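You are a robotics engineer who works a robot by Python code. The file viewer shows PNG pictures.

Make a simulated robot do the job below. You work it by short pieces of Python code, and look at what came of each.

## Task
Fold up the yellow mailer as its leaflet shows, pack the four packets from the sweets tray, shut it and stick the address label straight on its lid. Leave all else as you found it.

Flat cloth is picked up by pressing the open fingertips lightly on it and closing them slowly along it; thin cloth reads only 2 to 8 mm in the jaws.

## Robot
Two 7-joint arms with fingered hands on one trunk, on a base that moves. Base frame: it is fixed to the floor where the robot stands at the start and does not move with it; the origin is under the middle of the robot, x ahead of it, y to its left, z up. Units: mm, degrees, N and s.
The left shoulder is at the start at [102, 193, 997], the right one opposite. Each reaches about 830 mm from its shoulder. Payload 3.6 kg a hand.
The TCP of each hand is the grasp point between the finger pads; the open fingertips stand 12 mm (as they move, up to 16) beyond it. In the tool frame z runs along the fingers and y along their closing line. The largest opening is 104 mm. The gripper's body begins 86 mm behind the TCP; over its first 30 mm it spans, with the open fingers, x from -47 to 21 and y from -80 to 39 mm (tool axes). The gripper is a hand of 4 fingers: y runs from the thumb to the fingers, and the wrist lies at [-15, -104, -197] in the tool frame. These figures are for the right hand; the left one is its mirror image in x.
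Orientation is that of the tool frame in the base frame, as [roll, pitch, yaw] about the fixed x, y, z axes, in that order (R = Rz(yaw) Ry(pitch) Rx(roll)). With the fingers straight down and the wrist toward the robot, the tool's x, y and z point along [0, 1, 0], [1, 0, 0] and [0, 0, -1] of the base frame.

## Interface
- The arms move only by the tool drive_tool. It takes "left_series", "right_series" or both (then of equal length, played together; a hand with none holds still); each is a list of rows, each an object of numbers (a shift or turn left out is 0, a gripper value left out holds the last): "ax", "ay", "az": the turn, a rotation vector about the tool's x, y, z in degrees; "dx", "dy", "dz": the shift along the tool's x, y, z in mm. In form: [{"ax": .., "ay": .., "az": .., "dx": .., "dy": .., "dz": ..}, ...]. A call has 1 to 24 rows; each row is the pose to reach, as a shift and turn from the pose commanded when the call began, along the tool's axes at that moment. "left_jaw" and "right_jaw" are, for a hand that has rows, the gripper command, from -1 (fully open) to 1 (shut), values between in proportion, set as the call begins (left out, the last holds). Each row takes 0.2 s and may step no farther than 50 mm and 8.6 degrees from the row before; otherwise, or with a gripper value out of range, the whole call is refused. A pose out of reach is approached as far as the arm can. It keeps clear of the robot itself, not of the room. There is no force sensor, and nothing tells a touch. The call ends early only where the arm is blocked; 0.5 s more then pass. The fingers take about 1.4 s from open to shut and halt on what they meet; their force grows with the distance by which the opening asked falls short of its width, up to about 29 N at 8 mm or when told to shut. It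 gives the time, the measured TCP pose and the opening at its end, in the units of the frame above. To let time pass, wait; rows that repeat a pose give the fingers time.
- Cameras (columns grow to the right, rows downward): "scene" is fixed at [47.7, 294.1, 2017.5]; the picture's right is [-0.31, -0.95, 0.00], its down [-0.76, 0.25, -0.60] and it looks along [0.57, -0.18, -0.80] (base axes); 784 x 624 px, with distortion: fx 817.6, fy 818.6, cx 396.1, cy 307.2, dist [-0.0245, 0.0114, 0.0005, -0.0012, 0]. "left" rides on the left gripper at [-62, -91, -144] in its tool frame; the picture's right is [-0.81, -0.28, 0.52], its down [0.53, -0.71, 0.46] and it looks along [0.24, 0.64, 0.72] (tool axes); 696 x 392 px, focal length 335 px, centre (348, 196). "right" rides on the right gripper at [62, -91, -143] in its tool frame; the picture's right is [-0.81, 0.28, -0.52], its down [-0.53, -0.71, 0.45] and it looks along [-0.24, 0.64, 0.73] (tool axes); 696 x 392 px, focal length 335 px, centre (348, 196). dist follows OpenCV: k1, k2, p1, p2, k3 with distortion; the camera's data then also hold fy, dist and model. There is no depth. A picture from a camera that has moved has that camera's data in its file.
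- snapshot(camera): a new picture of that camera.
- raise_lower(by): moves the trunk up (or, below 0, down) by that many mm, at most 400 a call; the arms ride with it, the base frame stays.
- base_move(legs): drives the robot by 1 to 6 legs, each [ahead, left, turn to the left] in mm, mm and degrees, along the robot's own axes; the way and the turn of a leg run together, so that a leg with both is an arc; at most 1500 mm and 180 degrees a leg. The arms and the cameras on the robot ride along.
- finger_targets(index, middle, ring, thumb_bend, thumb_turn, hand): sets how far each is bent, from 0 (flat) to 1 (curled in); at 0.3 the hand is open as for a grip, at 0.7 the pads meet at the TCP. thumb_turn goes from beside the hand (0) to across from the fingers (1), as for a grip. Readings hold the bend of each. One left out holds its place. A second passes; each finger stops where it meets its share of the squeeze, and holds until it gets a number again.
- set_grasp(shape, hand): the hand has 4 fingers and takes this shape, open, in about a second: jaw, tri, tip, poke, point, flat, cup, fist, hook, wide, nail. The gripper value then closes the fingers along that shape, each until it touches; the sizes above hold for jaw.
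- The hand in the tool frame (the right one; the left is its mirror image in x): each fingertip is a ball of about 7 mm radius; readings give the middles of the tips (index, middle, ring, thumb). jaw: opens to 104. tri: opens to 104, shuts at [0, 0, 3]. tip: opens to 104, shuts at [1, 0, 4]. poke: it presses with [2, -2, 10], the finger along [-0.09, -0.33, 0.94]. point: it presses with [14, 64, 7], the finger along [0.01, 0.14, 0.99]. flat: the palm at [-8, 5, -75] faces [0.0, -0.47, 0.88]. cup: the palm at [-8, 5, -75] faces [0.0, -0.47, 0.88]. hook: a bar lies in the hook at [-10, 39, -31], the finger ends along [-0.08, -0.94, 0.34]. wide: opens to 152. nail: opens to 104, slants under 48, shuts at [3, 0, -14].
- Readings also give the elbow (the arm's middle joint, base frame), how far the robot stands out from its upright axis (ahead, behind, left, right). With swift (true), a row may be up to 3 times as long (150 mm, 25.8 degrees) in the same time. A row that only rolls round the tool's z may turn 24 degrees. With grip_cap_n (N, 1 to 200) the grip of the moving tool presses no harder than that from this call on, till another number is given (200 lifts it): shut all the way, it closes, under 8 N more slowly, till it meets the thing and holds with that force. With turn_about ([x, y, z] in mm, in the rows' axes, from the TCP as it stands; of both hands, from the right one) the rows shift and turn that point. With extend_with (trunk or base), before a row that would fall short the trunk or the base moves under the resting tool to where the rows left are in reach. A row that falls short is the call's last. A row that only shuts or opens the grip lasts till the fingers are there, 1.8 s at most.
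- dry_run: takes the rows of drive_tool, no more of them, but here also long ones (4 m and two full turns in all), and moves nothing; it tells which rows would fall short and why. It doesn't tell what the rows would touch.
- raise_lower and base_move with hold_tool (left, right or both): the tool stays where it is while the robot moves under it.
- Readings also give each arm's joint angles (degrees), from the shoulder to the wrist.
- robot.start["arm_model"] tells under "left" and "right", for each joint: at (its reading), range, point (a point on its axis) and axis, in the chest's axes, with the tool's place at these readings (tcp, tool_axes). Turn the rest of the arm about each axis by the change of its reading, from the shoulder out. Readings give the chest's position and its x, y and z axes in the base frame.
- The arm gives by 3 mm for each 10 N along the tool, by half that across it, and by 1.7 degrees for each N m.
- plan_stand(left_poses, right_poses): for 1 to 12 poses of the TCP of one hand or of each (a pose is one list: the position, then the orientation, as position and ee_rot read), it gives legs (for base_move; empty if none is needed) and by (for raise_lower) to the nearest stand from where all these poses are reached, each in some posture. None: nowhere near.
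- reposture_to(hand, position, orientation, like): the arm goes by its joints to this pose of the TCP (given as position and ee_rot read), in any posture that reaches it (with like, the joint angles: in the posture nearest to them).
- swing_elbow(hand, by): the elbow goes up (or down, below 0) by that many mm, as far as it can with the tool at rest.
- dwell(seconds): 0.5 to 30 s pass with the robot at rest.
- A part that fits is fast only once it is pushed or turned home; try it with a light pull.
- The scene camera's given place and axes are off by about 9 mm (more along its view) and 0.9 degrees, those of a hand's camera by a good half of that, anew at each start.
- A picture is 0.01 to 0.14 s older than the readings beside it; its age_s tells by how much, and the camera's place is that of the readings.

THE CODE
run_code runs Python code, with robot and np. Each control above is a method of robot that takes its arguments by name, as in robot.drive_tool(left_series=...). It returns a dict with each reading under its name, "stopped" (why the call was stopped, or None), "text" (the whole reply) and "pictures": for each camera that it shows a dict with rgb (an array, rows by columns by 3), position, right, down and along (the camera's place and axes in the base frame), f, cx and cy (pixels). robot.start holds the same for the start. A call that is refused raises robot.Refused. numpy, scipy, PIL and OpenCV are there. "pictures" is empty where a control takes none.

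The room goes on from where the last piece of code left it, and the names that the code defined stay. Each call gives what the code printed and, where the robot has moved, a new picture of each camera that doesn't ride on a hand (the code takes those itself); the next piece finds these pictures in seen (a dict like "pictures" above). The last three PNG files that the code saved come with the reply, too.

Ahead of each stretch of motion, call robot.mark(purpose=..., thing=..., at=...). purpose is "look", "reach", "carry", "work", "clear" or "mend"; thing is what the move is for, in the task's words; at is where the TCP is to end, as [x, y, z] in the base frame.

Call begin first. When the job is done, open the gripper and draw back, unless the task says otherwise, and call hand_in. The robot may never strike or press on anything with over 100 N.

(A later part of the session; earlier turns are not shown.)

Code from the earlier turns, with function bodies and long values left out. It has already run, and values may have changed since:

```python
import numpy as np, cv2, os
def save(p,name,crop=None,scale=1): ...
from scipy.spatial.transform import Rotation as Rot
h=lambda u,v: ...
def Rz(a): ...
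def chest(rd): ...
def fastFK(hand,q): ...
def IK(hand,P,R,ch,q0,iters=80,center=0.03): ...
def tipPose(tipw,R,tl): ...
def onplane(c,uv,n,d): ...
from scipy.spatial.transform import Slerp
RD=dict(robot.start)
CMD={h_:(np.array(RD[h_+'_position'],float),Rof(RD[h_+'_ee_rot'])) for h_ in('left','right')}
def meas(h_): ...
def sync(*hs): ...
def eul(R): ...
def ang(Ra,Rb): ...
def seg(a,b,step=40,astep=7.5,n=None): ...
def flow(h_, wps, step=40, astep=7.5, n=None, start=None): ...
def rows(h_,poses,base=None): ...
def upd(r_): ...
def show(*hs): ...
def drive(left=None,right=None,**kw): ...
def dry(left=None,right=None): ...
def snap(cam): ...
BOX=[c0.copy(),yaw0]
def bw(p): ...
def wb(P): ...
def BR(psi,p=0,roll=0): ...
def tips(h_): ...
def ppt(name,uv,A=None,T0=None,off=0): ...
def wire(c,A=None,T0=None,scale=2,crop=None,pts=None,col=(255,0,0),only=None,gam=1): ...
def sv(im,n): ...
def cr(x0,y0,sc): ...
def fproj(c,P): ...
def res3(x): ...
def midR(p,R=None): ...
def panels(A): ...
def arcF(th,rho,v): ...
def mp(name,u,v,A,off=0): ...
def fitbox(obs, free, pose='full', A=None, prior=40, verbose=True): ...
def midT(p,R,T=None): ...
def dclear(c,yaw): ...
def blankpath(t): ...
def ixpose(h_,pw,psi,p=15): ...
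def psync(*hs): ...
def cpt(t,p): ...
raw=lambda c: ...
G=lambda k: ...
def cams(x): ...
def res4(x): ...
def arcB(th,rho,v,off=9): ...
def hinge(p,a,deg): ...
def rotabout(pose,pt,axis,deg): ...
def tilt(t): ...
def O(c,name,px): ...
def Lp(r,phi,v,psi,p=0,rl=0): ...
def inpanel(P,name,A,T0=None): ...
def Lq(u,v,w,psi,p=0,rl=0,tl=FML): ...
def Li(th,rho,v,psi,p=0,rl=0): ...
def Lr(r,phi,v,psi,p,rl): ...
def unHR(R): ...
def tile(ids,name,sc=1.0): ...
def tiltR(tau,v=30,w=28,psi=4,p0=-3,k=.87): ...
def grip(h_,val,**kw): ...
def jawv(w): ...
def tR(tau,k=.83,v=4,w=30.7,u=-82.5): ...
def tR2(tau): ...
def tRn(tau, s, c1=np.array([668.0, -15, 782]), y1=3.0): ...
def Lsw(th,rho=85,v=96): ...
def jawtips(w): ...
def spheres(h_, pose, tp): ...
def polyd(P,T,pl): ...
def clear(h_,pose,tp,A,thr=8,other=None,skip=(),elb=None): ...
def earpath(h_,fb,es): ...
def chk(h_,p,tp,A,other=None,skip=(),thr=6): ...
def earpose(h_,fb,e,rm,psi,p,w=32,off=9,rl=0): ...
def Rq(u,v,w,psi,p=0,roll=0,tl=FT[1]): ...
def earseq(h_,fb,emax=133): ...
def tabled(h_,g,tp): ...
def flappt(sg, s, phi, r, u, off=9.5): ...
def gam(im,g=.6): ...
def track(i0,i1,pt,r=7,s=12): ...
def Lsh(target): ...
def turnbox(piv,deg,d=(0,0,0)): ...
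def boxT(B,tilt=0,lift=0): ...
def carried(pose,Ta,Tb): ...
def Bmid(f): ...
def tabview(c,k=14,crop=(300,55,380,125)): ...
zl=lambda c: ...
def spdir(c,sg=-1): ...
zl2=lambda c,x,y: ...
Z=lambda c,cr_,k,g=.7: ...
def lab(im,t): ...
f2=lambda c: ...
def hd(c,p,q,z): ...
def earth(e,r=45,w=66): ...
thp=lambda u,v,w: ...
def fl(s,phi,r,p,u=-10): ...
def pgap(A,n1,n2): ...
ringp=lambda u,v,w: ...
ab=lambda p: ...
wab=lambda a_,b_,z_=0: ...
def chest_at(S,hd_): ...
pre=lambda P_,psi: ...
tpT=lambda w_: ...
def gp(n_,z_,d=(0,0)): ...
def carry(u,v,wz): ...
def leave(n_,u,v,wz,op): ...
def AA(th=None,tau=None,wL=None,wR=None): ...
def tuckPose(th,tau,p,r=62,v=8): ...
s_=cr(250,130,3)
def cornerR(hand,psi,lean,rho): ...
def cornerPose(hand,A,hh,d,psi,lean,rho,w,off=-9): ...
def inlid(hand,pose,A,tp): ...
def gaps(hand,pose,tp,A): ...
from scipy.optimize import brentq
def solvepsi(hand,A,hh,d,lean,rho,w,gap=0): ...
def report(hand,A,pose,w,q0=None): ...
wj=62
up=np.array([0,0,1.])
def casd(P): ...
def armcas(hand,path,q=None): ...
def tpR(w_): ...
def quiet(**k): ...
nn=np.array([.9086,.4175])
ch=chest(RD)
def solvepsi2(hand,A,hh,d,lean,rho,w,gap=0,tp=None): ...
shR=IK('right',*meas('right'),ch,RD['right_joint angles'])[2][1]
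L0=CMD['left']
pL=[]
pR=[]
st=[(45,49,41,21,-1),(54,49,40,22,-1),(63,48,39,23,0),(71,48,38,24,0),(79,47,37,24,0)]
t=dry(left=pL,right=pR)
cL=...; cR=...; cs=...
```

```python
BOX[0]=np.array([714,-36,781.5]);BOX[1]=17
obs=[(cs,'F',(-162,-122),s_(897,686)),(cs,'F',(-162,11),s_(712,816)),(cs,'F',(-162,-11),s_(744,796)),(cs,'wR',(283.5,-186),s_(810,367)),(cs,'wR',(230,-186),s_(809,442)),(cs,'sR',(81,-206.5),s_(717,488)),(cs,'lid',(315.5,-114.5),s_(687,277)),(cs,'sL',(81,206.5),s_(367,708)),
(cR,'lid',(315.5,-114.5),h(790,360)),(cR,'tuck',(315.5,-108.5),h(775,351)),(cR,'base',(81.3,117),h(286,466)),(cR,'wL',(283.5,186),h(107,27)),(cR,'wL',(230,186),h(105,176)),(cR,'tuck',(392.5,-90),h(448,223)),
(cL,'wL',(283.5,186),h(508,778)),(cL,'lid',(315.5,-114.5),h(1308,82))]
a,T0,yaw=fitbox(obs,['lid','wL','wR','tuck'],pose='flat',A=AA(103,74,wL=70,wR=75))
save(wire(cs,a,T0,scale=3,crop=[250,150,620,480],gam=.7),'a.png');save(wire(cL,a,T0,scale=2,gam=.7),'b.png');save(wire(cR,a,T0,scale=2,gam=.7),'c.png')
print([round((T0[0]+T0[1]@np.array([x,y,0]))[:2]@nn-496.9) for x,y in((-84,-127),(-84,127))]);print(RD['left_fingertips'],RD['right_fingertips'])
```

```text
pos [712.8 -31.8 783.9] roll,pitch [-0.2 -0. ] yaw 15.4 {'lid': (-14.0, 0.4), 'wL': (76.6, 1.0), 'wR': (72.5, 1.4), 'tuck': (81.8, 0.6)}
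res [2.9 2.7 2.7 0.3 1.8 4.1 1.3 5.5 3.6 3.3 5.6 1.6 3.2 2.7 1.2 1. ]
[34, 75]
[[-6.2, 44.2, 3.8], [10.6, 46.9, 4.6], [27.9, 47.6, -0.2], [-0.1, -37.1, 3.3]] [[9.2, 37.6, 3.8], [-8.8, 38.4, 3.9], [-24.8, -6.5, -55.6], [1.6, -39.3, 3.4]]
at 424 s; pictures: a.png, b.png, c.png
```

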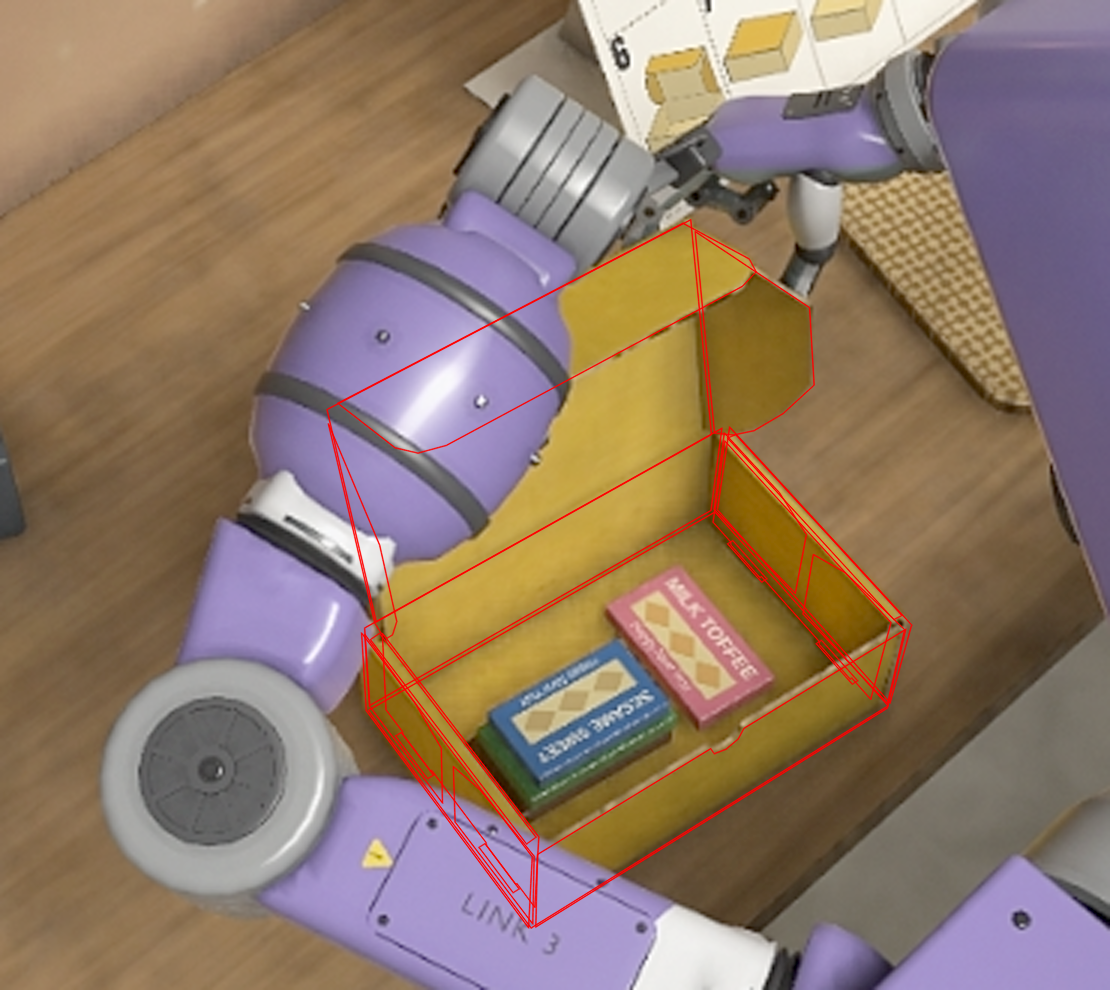

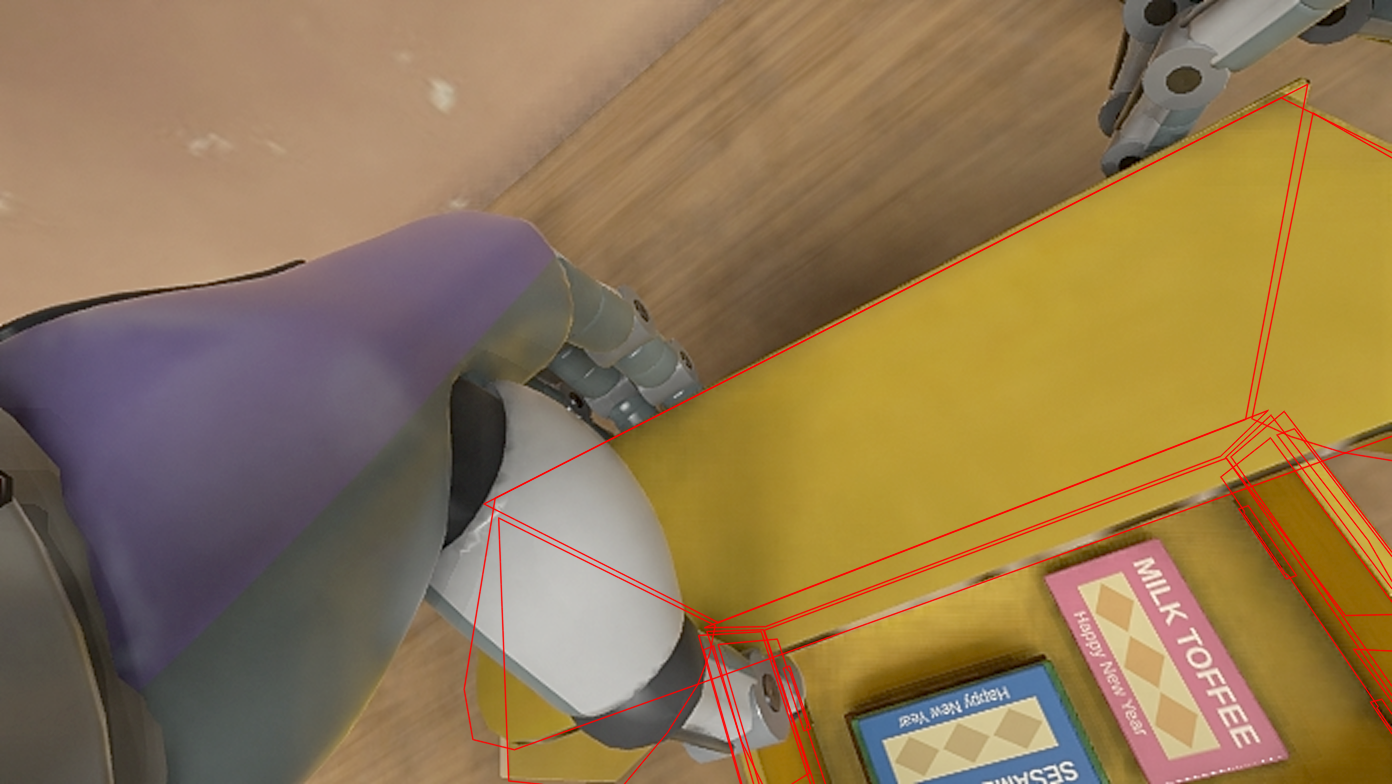

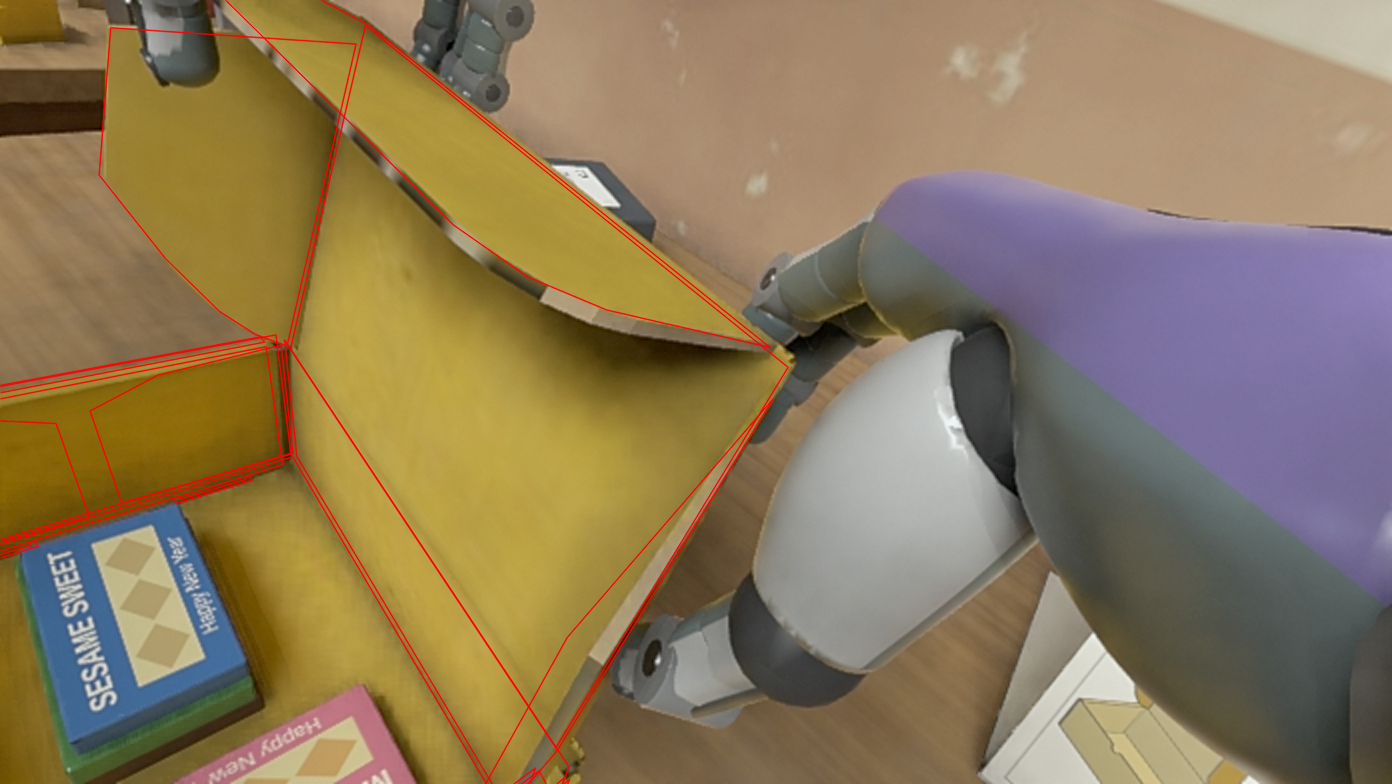

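```python
BOX[0]=np.array([712.8,-31.8,782.]);BOX[1]=15.6;u_=Rz(BOX[1])[:,0];v_=Rz(BOX[1])[:,1];psync()
A1=AA(104.5,80,wL=74,wR=72.5)
print('R',np.round(inlid('right',CMD['right'],A1,np.array(RD['right_fingertips']))).tolist(),'L',np.round(inlid('left',CMD['left'],A1,np.array(RD['left_fingertips'])*[-1,1,1])).tolist(),np.round(wb(CMD['left'][0])))
A2=AA(96,74,wL=73,wR=72)
L0=CMD['left'];L1=(L0[0]-u_*13+up*3,L0[1])
gL2=cornerPose('left',AA(96,74,wL=57),100,50,36,26,-6,wj)
pLa=seg(L0,L1,n=3)+flow('left',[(L1[0]+v_*45,Slerp([0,1],Rot.from_matrix([L1[1],gL2[1]]))(.15).as_matrix()),(bw((wb(L1[0])[0]+4,124,232)),Slerp([0,1],Rot.from_matrix([L1[1],gL2[1]]))(.4).as_matrix())],start=L1,step=26)
pLb=flow('left',[(gL2[0]+up*14+v_*4,Slerp([0,1],Rot.from_matrix([L1[1],gL2[1]]))(.8).as_matrix()),gL2],start=pLa[-1],step=20)
for g in pLa[2:]: print(np.round(wb(g[0])),clear('left',g,jawtips(102),A2,thr=9),np.round(inlid('left',g,A2,jawtips(102))[[0,3]]).tolist())
for i,g in enumerate(pLb): w_=max(62,102-13*(i+1));print(np.round(wb(g[0])),w_,clear('left',g,jawtips(w_),A2,thr=9),np.round(inlid('left',g,A2,jawtips(w_))[[0,3]]).tolist())
gR2=cornerPose('right',AA(96,74,wR=72),100,49,36,26,-5,wj);print(np.round(wb(CMD['right'][0])),np.round(wb(gR2[0])),round(ang(gR2[1],CMD['right'][1])),np.round(inlid('right',gR2,A2,tpT(wj))[[0,3]]).tolist())
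pRa=[CMD['right']]+seg(CMD['right'],gR2,n=3)
print(armcas('left',pLa+pLb));t=dry(left=pLa+pLb,right=pRa)
```

```text
R [[128.0, -25.0, -15.0], [125.0, -13.0, -28.0], [156.0, 48.0, 7.0], [94.0, 22.0, 35.0]] L [[148.0, -73.0, -5.0], [147.0, -56.0, -6.0], [151.0, -39.0, -4.0], [147.0, -77.0, 76.0]] [ 84.  43. 239.]
[ 71.  43. 242.] ['tuck:thumb 0'] [[146.0, -71.0, -28.0], [161.0, -80.0, 88.0]]
[ 70.  67. 242.] ['tuck:thumb 1'] [[147.0, -51.0, -27.0], [160.0, -53.0, 89.0]]
[ 71.  88. 242.] ['tuck:thumb 1'] [[149.0, -33.0, -28.0], [159.0, -29.0, 89.0]]
[ 73. 107. 239.] ['tuck:thumb 8'] [[148.0, -20.0, -29.0], [154.0, -4.0, 87.0]]
[ 75. 124. 232.] [] [[144.0, -8.0, -31.0], [144.0, 18.0, 83.0]]
[ 82. 131. 226.] 89 ['wL:thumb 6'] [[142.0, -5.0, -31.0], [137.0, 27.0, 68.0]]
[ 87. 135. 219.] 76 ['wL:thumb 6'] [[138.0, -2.0, -28.0], [129.0, 33.0, 55.0]]
[ 90. 136. 212.] 63 [] [[133.0, -1.0, -24.0], [121.0, 36.0, 44.0]]
[ 90. 136. 205.] 62 [] [[127.0, -4.0, -23.0], [111.0, 37.0, 40.0]]
[ 90. 132. 196.] 62 [] [[121.0, -9.0, -21.0], [100.0, 36.0, 38.0]]
[ 106. -119.  195.] [  83. -121.  197.] 5 [[123.0, -22.0, -13.0], [100.0, 25.0, 45.0]]
[179, 181, 183, 176, 172, 148, 130, 117, 109, 108, 111, 119]
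every row is in reach
left fingertips at the last pose, as now bent (base frame): [[803.0, 100.0, 984.0], [811.0, 114.0, 978.0], [818.0, 128.0, 975.0], [729.0, 128.0, 969.0]]
right fingertips at the last pose, as now bent (base frame): [[843.0, -91.0, 986.0], [856.0, -101.0, 979.0], [850.0, -167.0, 1018.0], [799.0, -152.0, 970.0]]
at 424 s; pictures: scene
```

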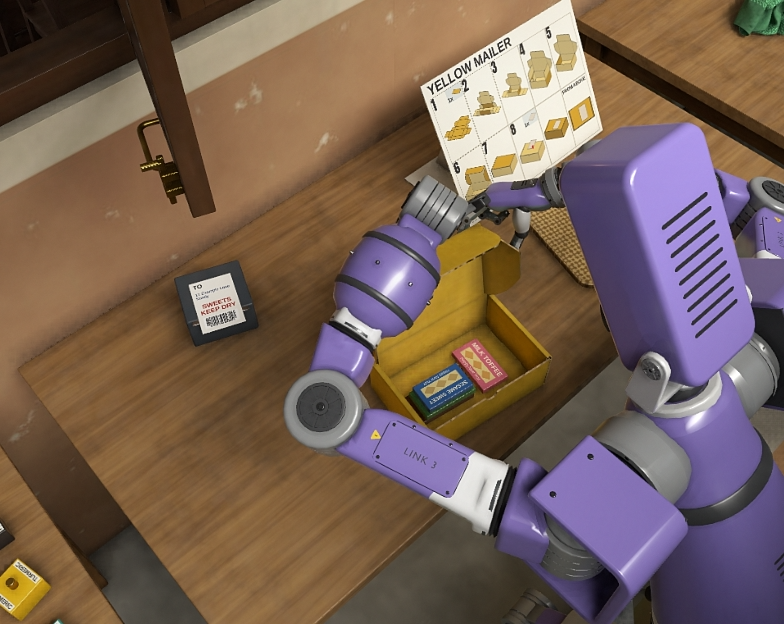

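```python
L1=(L0[0]-u_*21+up*3,L0[1]);sl=Slerp([0,1],Rot.from_matrix([L1[1],gL2[1]]))
pLa=seg(L0,L1,n=3)+flow('left',[(L1[0]+v_*45,sl(.15).as_matrix()),(bw((wb(L1[0])[0]+8,128,233)),sl(.4).as_matrix())],start=L1,step=26)
gL2=cornerPose('left',AA(96,74,wL=55),100,50,36,26,-6,wj)
pLb=flow('left',[(gL2[0]+up*16+v_*5,sl(.8).as_matrix()),gL2],start=pLa[-1],step=20)
for g in pLa[2:]: print(np.round(wb(g[0])),clear('left',g,jawtips(102),A2,thr=9))
gR2=cornerPose('right',AA(96,74,wR=72),98,44,38,26,-5,wj);pRa=[CMD['right']]+seg(CMD['right'],gR2,n=3)
robot.mark(purpose='reach',thing='left wing of the mailer lid',at=gL2[0].round().tolist())
drive(left=pLa,right=pRa,left_jaw=-1.0,grip_cap_n=200)
drive(left=pLb,left_jaw=jawv(wj));show()
cs=snap('scene');cL=snap('left');cR=snap('right')
save(wire(cs,A2,scale=3,crop=[250,150,620,480],gam=.7),'a.png');save(wire(cL,A2,scale=2,gam=.7),'b.png');save(wire(cR,A2,scale=2,gam=.7),'c.png')
```

```text
[ 63.  43. 242.] ['lid:ringtip 8', 'tuck:thumb 8']
[ 62.  67. 242.] ['lid:middletip 8']
[ 63.  88. 242.] ['tuck:thumb 9']
[ 67. 109. 239.] []
[ 71. 128. 233.] []
left pos [764.1 121.7 977.7] dev [-0.7  0.3  0. ] rotdev [ 0.2 -0.3 -0. ] w 57.1 q [ 94.  54. -54. 100. 102. -60.   1.] elbow [ 392.  295. 1053.]
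right pos [ 828.3 -120.9  974.5] dev [ 0.2  2.2 -2.7] rotdev [-0.   0.1 -0.1] w 61.1 q [ 78.  65. -41. 123.  80. -53.  31.] elbow [ 711. -547. 1045.]
at 428 s; pictures: scene, a.png, b.png, c.png
```

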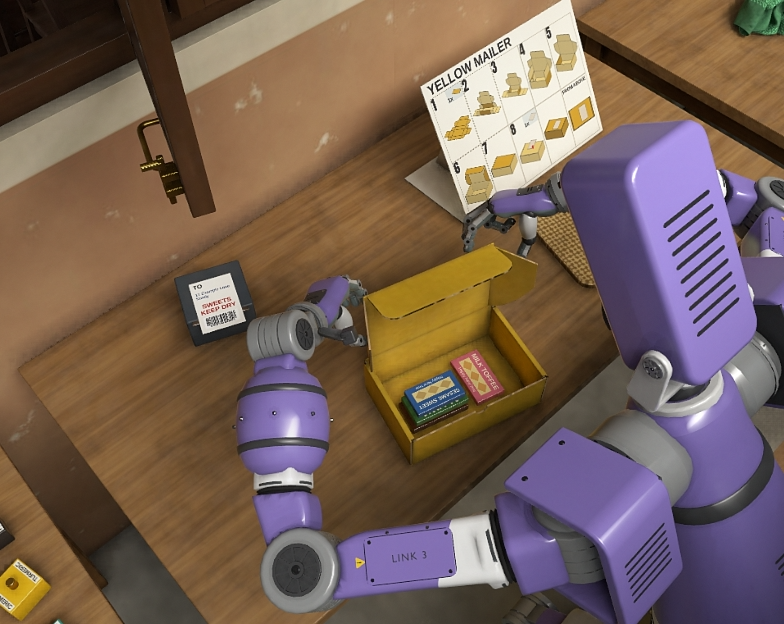

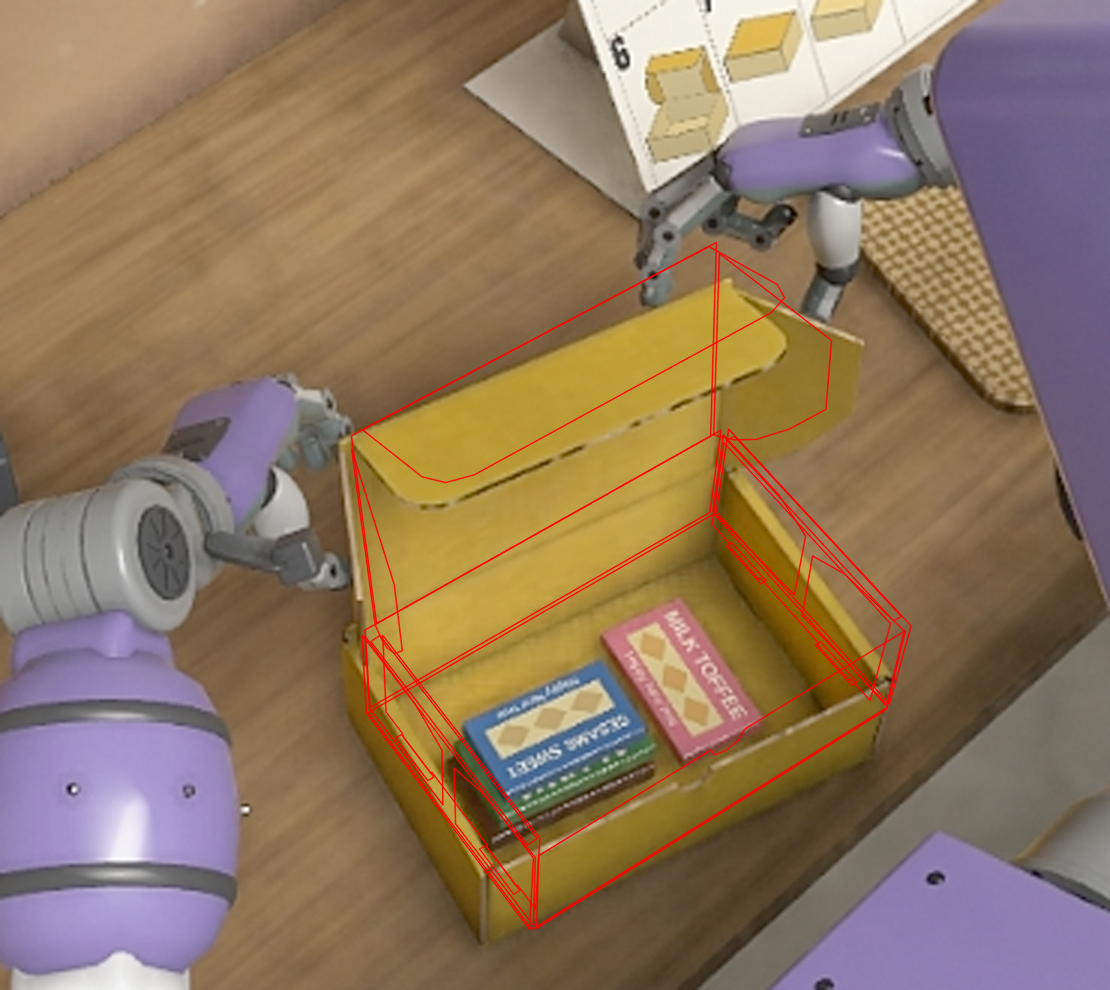

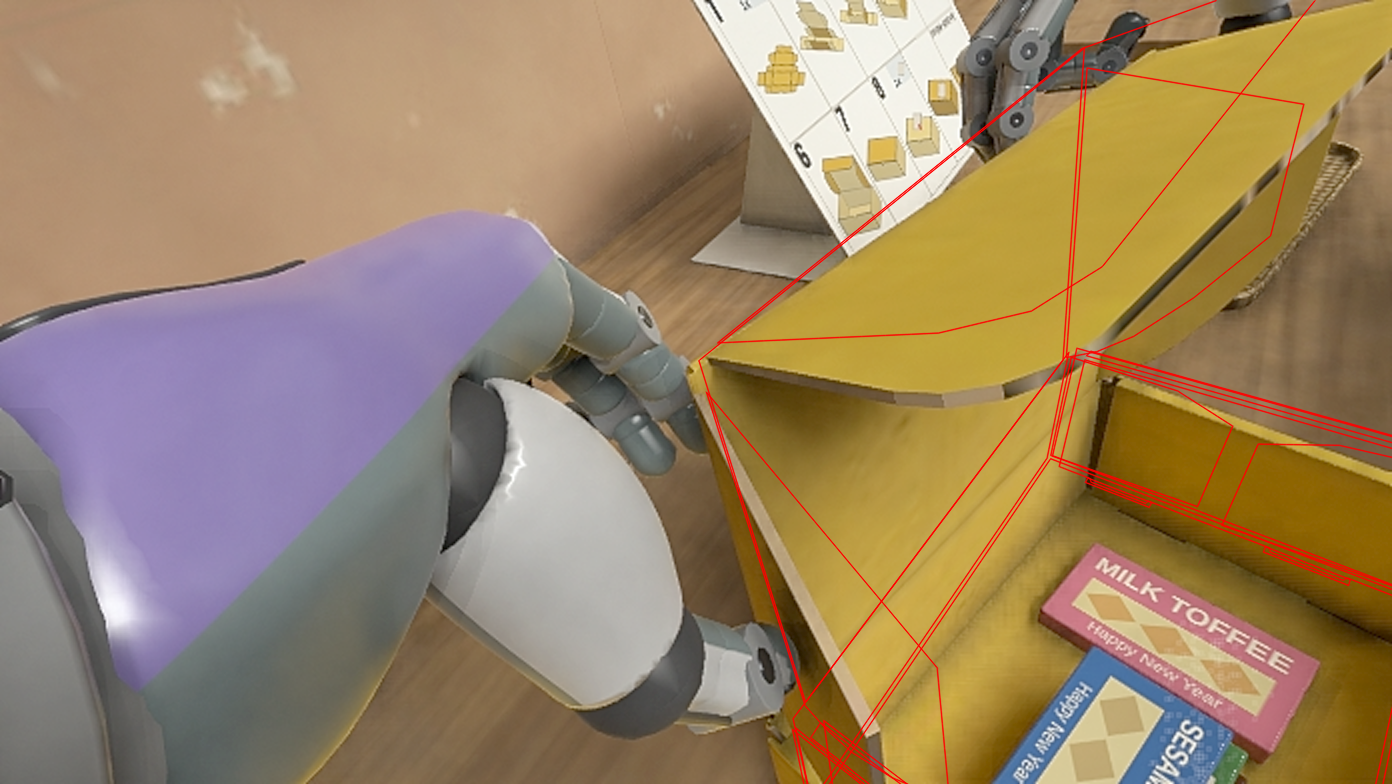

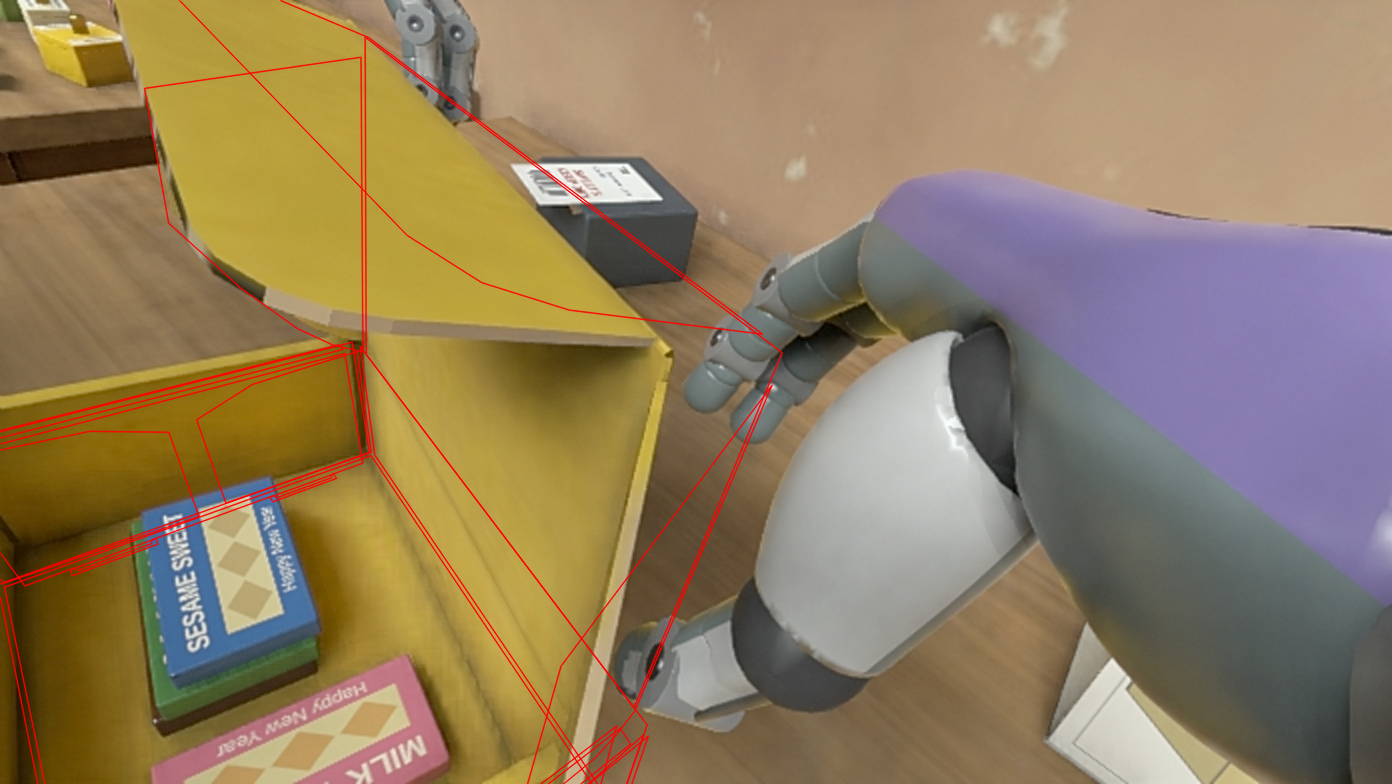

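```python
BOX[0]=np.array([700,-20,781.5]);BOX[1]=8;s_=cr(250,150,3)
obs=[(cs,'F',(-162,-122),s_(881,688)),(cs,'F',(-162,122),s_(490,872)),(cs,'F',(-162,11),s_(676,783)),(cs,'F',(-162,-11),s_(711,767)),(cs,'wR',(283.5,-186),s_(862,343)),(cs,'wR',(230,-186),s_(852,411)),(cs,'sR',(81,-206.5),s_(739,470)),(cs,'lid',(315.5,-114.5),s_(730,280)),(cs,'sL',(81,206.5),s_(343,645)),(cs,'lid',(315.5,114.5),s_(342,440)),
(cR,'lid',(315.5,-114.5),h(666,356)),(cR,'tuck',(315.5,-108.5),h(650,346)),(cR,'base',(81.3,117),h(362,453)),(cR,'tuck',(392.5,-90),h(190,235)),
(cL,'wL',(283.5,186),h(880,733)),(cL,'lid',(315.5,114.5),h(695,371)),(cL,'sR',(81,-206.5),h(1121,376)),(cL,'tuck',(315.5,108.5),h(708,362))]
a,T0,yaw=fitbox(obs,['lid','wL','wR','tuck'],pose='flat',A=AA(96,76,wL=72,wR=50))
save(wire(cs,a,T0,scale=3,crop=[250,150,620,480],gam=.7),'a.png');save(wire(cL,a,T0,scale=2,gam=.7),'b.png');save(wire(cR,a,T0,scale=2,gam=.7),'c.png')
print([round((T0[0]+T0[1]@np.array([x,y,0]))[:2]@nn-496.9) for x,y in((-84,-127),(-84,127))]);print(RD['left_fingertips'],RD['right_fingertips'])
BOX[0]=T0[0].copy();BOX[1]=yaw;A1=dict(a)
print('R',np.round(inlid('right',meas('right'),A1,np.array(RD['right_fingertips']))).tolist(),'L',np.round(inlid('left',meas('left'),A1,np.array(RD['left_fingertips'])*[-1,1,1])).tolist())
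```

```text
pos [697.3 -16.1 781.8] roll,pitch [0.2 0. ] yaw 9.46 {'lid': (-4.4, 0.3), 'wL': (72.6, 0.5), 'wR': (41.8, 1.3), 'tuck': (75.6, 0.5)}
res [3.9 1.8 1.9 1.9 1.6 2.  1.3 1.2 1.9 1.3 5.3 1.1 4.7 1.1 0.7 7.3 0.9 2.2]
[16, 82]
[[-5.7, 38.1, 3.8], [10.7, 38.5, 3.8], [28.1, 38.0, -0.1], [0.4, -38.1, 2.8]] [[9.2, 37.6, 3.8], [-8.8, 38.4, 3.9], [-24.8, -6.5, -55.6], [-0.1, -39.2, 3.7]]
R [[121.0, -22.0, -39.0], [115.0, -11.0, -52.0], [151.0, 53.0, -33.0], [98.0, 32.0, 10.0]] L [[121.0, -14.0, -25.0], [115.0, -1.0, -33.0], [112.0, 15.0, -41.0], [100.0, 25.0, 38.0]]
at 428 s; pictures: a.png, b.png, c.png
```

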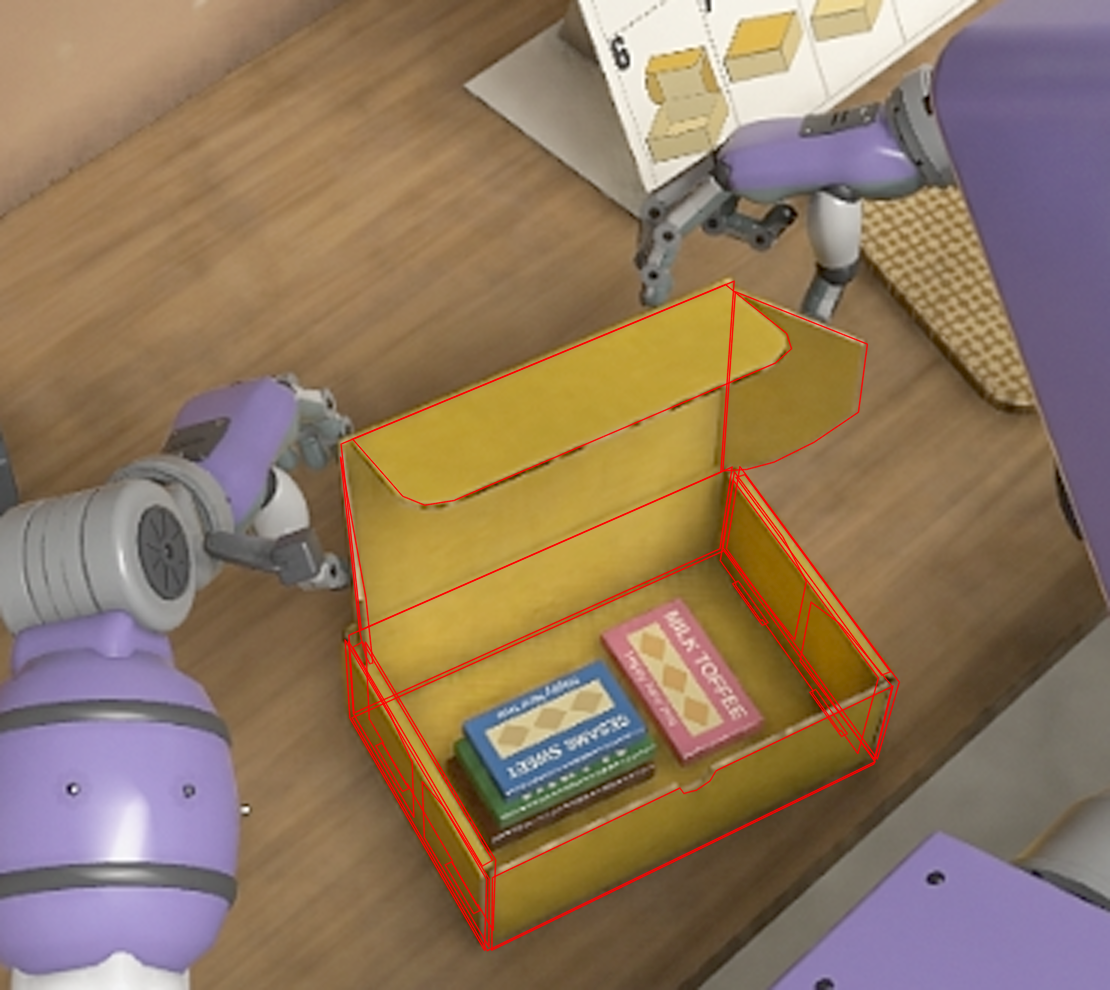

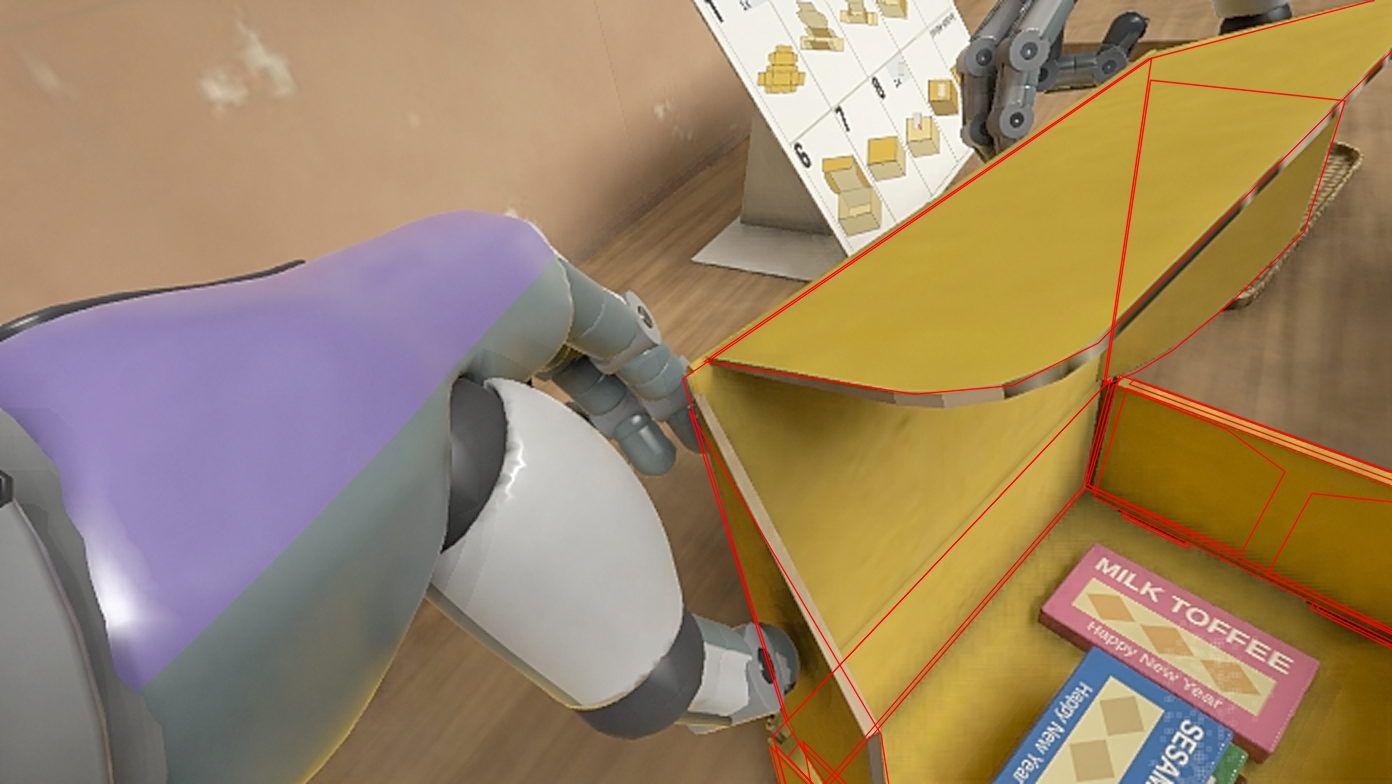

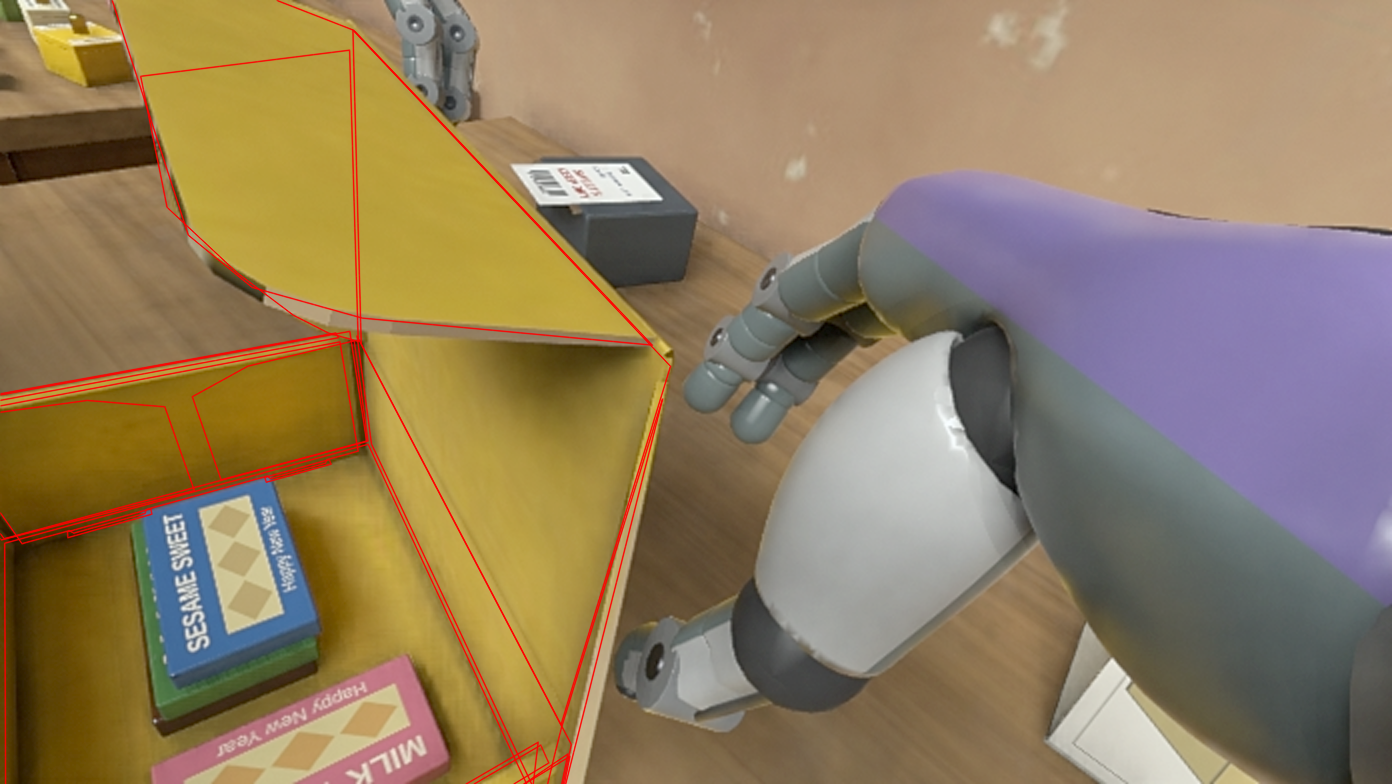

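```python
BOX[0]=np.array([697.3,-16.1,782.]);BOX[1]=9.5;u_=Rz(BOX[1])[:,0];v_=Rz(BOX[1])[:,1];psync();wR_=84;A1=AA(95,75.5,wL=72,wR=42)
gR3=cornerPose('right',AA(95,wR=38),100,57,52,26,-6,wR_);gL3=cornerPose('left',AA(95,wL=70),100,45,38,26,-5,wj)
m=seg(CMD['right'],gR3,n=4);nrm=bw(mp('wR',262,-150,A1,off=-1))-bw(mp('wR',262,-150,A1))
pR=[(g[0]+nrm*k,g[1]) for g,k in zip(m,(4,6,4,0))];pL=seg(CMD['left'],gL3,n=4)
for i,g in enumerate(pR): w_=min(wR_,62+11*(i+1));print('R',np.round(wb(g[0])),np.round(inlid('right',g,A1,tpT(w_))[[0,3]]).tolist(),clear('right',g,tpT(w_),A1,thr=8))
print(np.round(wb(CMD['left'][0])),np.round(wb(gL3[0])))
sq=[(48,77),(55,83),(62,89),(69,94),(77,97),(85,99),(92,100),(98,101)]
qR=RD['right_joint angles'];qL=RD['left_joint angles'];sR=[];sL=[]
for i,(fr,fl) in enumerate(sq):
    A=AA(95,75.5,wL=fl,wR=fr);k=(i+1)/len(sq)
    sR.append(cornerPose('right',A,100,57,52-9*k,26+4*k,-6,wR_));sL.append(cornerPose('left',A,100,45,38-2*k,26,-5,wj))
    qR,e,_=IK('right',*sR[-1],chest(RD),qR);qL,e2,_=IK('left',*sL[-1],chest(RD),qL)
    print(fr,fl,'R',np.round(inlid('right',sR[-1],A,tpT(wR_))[0]),clear('right',sR[-1],tpT(wR_),A,thr=5,skip=('wR',)),np.round(qR),'L',np.round(inlid('left',sL[-1],A,jawtips(wj))[0]),clear('left',sL[-1],jawtips(wj),A,thr=5,skip=('wL',)),round(qL[3]))
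t=dry(left=pL+sL,right=pR+sR)
```

```text
R [ 111. -130.  195.] [[124.0, -21.0, -42.0], [98.0, 42.0, 14.0]] []
R [ 109. -133.  197.] [[129.0, -22.0, -42.0], [98.0, 50.0, 19.0]] []
R [ 104. -134.  199.] [[132.0, -23.0, -36.0], [99.0, 51.0, 23.0]] ['wR:thumb 8']
R [  98. -133.  202.] [[134.0, -24.0, -27.0], [100.0, 51.0, 28.0]] ['wR:thumb 4']
[ 89. 125. 196.] [ 85. 121. 197.]
48 77 R [134. -28. -21.] [] [ 75.  69. -38. 127.  84. -48.  24.] L [122. -27. -14.] [] 98
55 83 R [135. -31. -17.] [] [ 75.  69. -39. 129.  82. -48.  27.] L [122. -31. -13.] ['lid:indextip 4'] 99
62 89 R [135. -35. -14.] ['lid:indextip 5'] [ 76.  69. -40. 130.  80. -48.  31.] L [122. -35. -11.] ['lid:indextip 2'] 100
69 94 R [135. -40. -11.] ['lid:indextip 2'] [ 77.  69. -41. 131.  77. -47.  35.] L [122. -39. -11.] ['lid:indextip 2'] 100
77 97 R [135. -46.  -9.] ['lid:indextip -0'] [ 78.  68. -43. 132.  75. -47.  39.] L [121. -41. -11.] ['lid:indextip 2'] 101
85 99 R [135. -52.  -8.] ['lid:indextip -1'] [ 79.  67. -44. 133.  72. -48.  42.] L [121. -43. -11.] ['lid:indextip 2'] 101
92 100 R [135. -57.  -8.] ['lid:indextip -1'] [ 81.  67. -46. 133.  69. -48.  46.] L [121. -43. -11.] ['lid:indextip 2'] 101
98 101 R [134. -62.  -9.] ['lid:ring -4'] [ 82.  66. -47. 133.  67. -49.  49.] L [121. -44. -11.] ['lid:indextip 2'] 101
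every row is in reach
left fingertips at the last pose, as now bent (base frame): [[790.0, 72.0, 985.0], [798.0, 85.0, 978.0], [805.0, 101.0, 975.0], [724.0, 106.0, 969.0]]
right fingertips at the last pose, as now bent (base frame): [[801.0, -61.0, 999.0], [815.0, -70.0, 991.0], [807.0, -139.0, 1024.0], [758.0, -120.0, 976.0]]
at 428 s; pictures: scene
```

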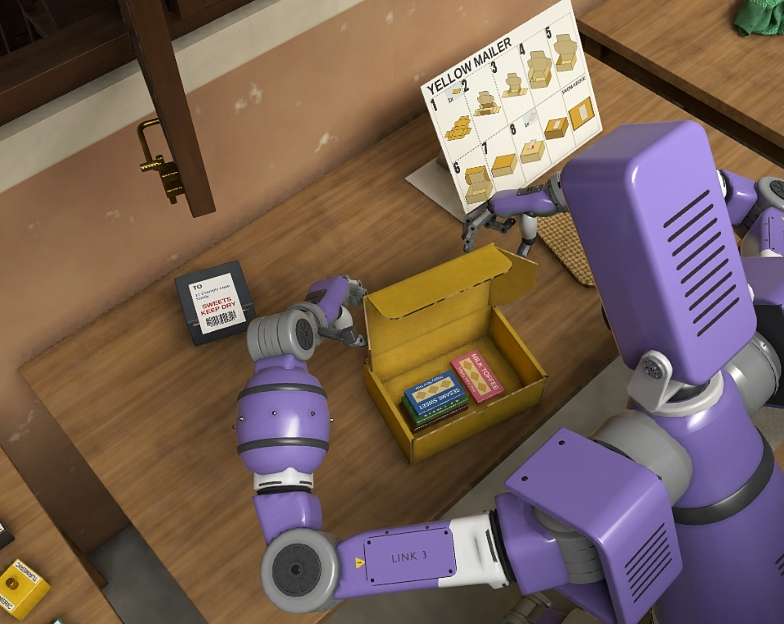

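```python
def ringgap(g,w,A):
    N,o=gaps('right',g,tpT(w),A);ii=[i for i,n in enumerate(N) if n.startswith('ring') or n=='palm' or n=='thenar'];return round(min(v[ii].min() for v in o.values()))
for w in(76,84):
 for hh,d in((100,57),(106,54),(110,52)):
  for lean,rho in((20,-6),(26,-6),(26,2),(32,2)):
    A=AA(95,75.5,wL=101,wR=98);ps=solvepsi2('right',A,hh,d,lean,rho,w,gap=4,tp=tpT(w))
    if not np.isfinite(ps): continue
    g=cornerPose('right',A,hh,d,ps,lean,rho,w);wr=g[0]+g[1]@np.array([-15,-104,-197.])
    print(w,hh,d,lean,rho,'psi',round(ps),'ring',ringgap(g,w,A),'idx',np.round(inlid('right',g,A,tpT(w))[0]),'dist',round(np.linalg.norm(wr-shR)))
```

```text
76 100 57 20 -6 psi 33 ring -1 idx [117. -51. -13.] dist 289
76 100 57 26 -6 psi 34 ring 2 idx [123. -49. -13.] dist 284
76 100 57 26 2 psi 30 ring 3 idx [131. -45. -13.] dist 259
76 100 57 32 2 psi 29 ring 6 idx [135. -42. -13.] dist 257
76 106 54 20 -6 psi 36 ring -2 idx [124. -54. -13.] dist 294
76 106 54 26 -6 psi 36 ring 1 idx [130. -52. -13.] dist 289
76 106 54 26 2 psi 33 ring 2 idx [138. -48. -13.] dist 264
76 106 54 32 2 psi 32 ring 6 idx [143. -45. -13.] dist 262
76 110 52 20 -6 psi 38 ring -2 idx [129. -56. -13.] dist 298
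76 110 52 26 -6 psi 38 ring 1 idx [135. -54. -13.] dist 293
76 110 52 26 2 psi 35 ring 2 idx [143. -50. -13.] dist 268
76 110 52 32 2 psi 34 ring 5 idx [148. -46. -13.] dist 265
84 100 57 20 -6 psi 39 ring -6 idx [121. -63. -13.] dist 296
84 100 57 26 -6 psi 39 ring -3 idx [128. -60. -13.] dist 291
84 100 57 26 2 psi 36 ring -3 idx [136. -56. -13.] dist 266
84 100 57 32 2 psi 35 ring 1 idx [142. -52. -13.] dist 264
84 106 54 20 -6 psi 42 ring -6 idx [128. -65. -13.] dist 301
84 106 54 26 -6 psi 42 ring -3 idx [135. -63. -13.] dist 296
84 106 54 26 2 psi 38 ring -4 idx [143. -58. -13.] dist 272
84 106 54 32 2 psi 38 ring 1 idx [149. -54. -13.] dist 269
84 110 52 20 -6 psi 43 ring -5 idx [133. -67. -13.] dist 305
84 110 52 26 -6 psi 43 ring -3 idx [140. -64. -13.] dist 300
84 110 52 26 2 psi 40 ring -1 idx [148. -60. -13.] dist 275
84 110 52 32 2 psi 39 ring 2 idx [154. -56. -13.] dist 273
at 428 s; pictures: none, as the robot has not moved
```

```python
robot.mark(purpose='reach',thing='right wing of the mailer lid',at=gR3[0].round().tolist())
upd(robot.set_grasp(shape='jaw',hand='right'));print(RD['right_fingertips'])
wR_=80;gR3=cornerPose('right',AA(95,wR=39),102,56,48,26,-6,wR_)
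m=seg(CMD['right'],gR3,n=3);pR=[(g[0]+nrm*k,g[1]) for g,k in zip(m,(3,3,0))];pL=seg(CMD['left'],gL3,n=3)
for i,g in enumerate(pR): w_=max(wR_,104-11*(i+1));print('R',np.round(wb(g[0])),np.round(inlid('right',g,A1,jawtips(w_))[[0,3]]).tolist(),clear('right',g,jawtips(w_),A1,thr=8))
drive(left=pL,right=pR,right_jaw=jawv(wR_));show()
cs=snap('scene');cL=snap('left');cR=snap('right')
print('R',np.round(inlid('right',meas('right'),A1,np.array(RD['right_fingertips']))).tolist(),'L',np.round(inlid('left',meas('left'),A1,np.array(RD['left_fingertips'])*[-1,1,1])).tolist())
save(wire(cs,A1,scale=3,crop=[250,150,620,480],gam=.7),'a.png');save(wire(cL,A1,scale=2,gam=.7),'b.png');save(wire(cR,A1,scale=2,gam=.7),'c.png')
```

```text
[[6.3, 58.3, 3.3], [-10.4, 58.3, 4.7], [-27.3, 52.4, 2.2], [0.1, -58.6, 1.9]]
R [ 110. -130.  195.] [[128.0, -25.0, -49.0], [96.0, 49.0, 23.0]] ['wR:thumb 6']
R [ 105. -134.  199.] [[130.0, -19.0, -40.0], [100.0, 49.0, 23.0]] ['wR:thumb 6']
R [  99. -135.  202.] [[133.0, -17.0, -31.0], [102.0, 50.0, 29.0]] ['wR:thumb 3']
left pos [761.1 116.9 978.9] dev [0.  0.1 0.2] rotdev [0.2 0.  0. ] w 61.6 q [ 94.  51. -52.  96. 107. -64. -10.] elbow [ 399.  290. 1050.]
right pos [ 817.2 -133.8  985.8] dev [ 0.3 -0.9  1.8] rotdev [-0.3  0.1 -0.2] w 80.1 q [ 77.  69. -39. 126.  84. -50.  26.] elbow [ 701. -565. 1060.]
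R [[132.0, -15.0, -29.0], [129.0, -6.0, -44.0], [128.0, 5.0, -56.0], [104.0, 47.0, 25.0]] L [[122.0, -22.0, -17.0], [116.0, -11.0, -27.0], [114.0, 4.0, -38.0], [101.0, 25.0, 40.0]]
at 430 s; pictures: scene, a.png, b.png, c.png
```

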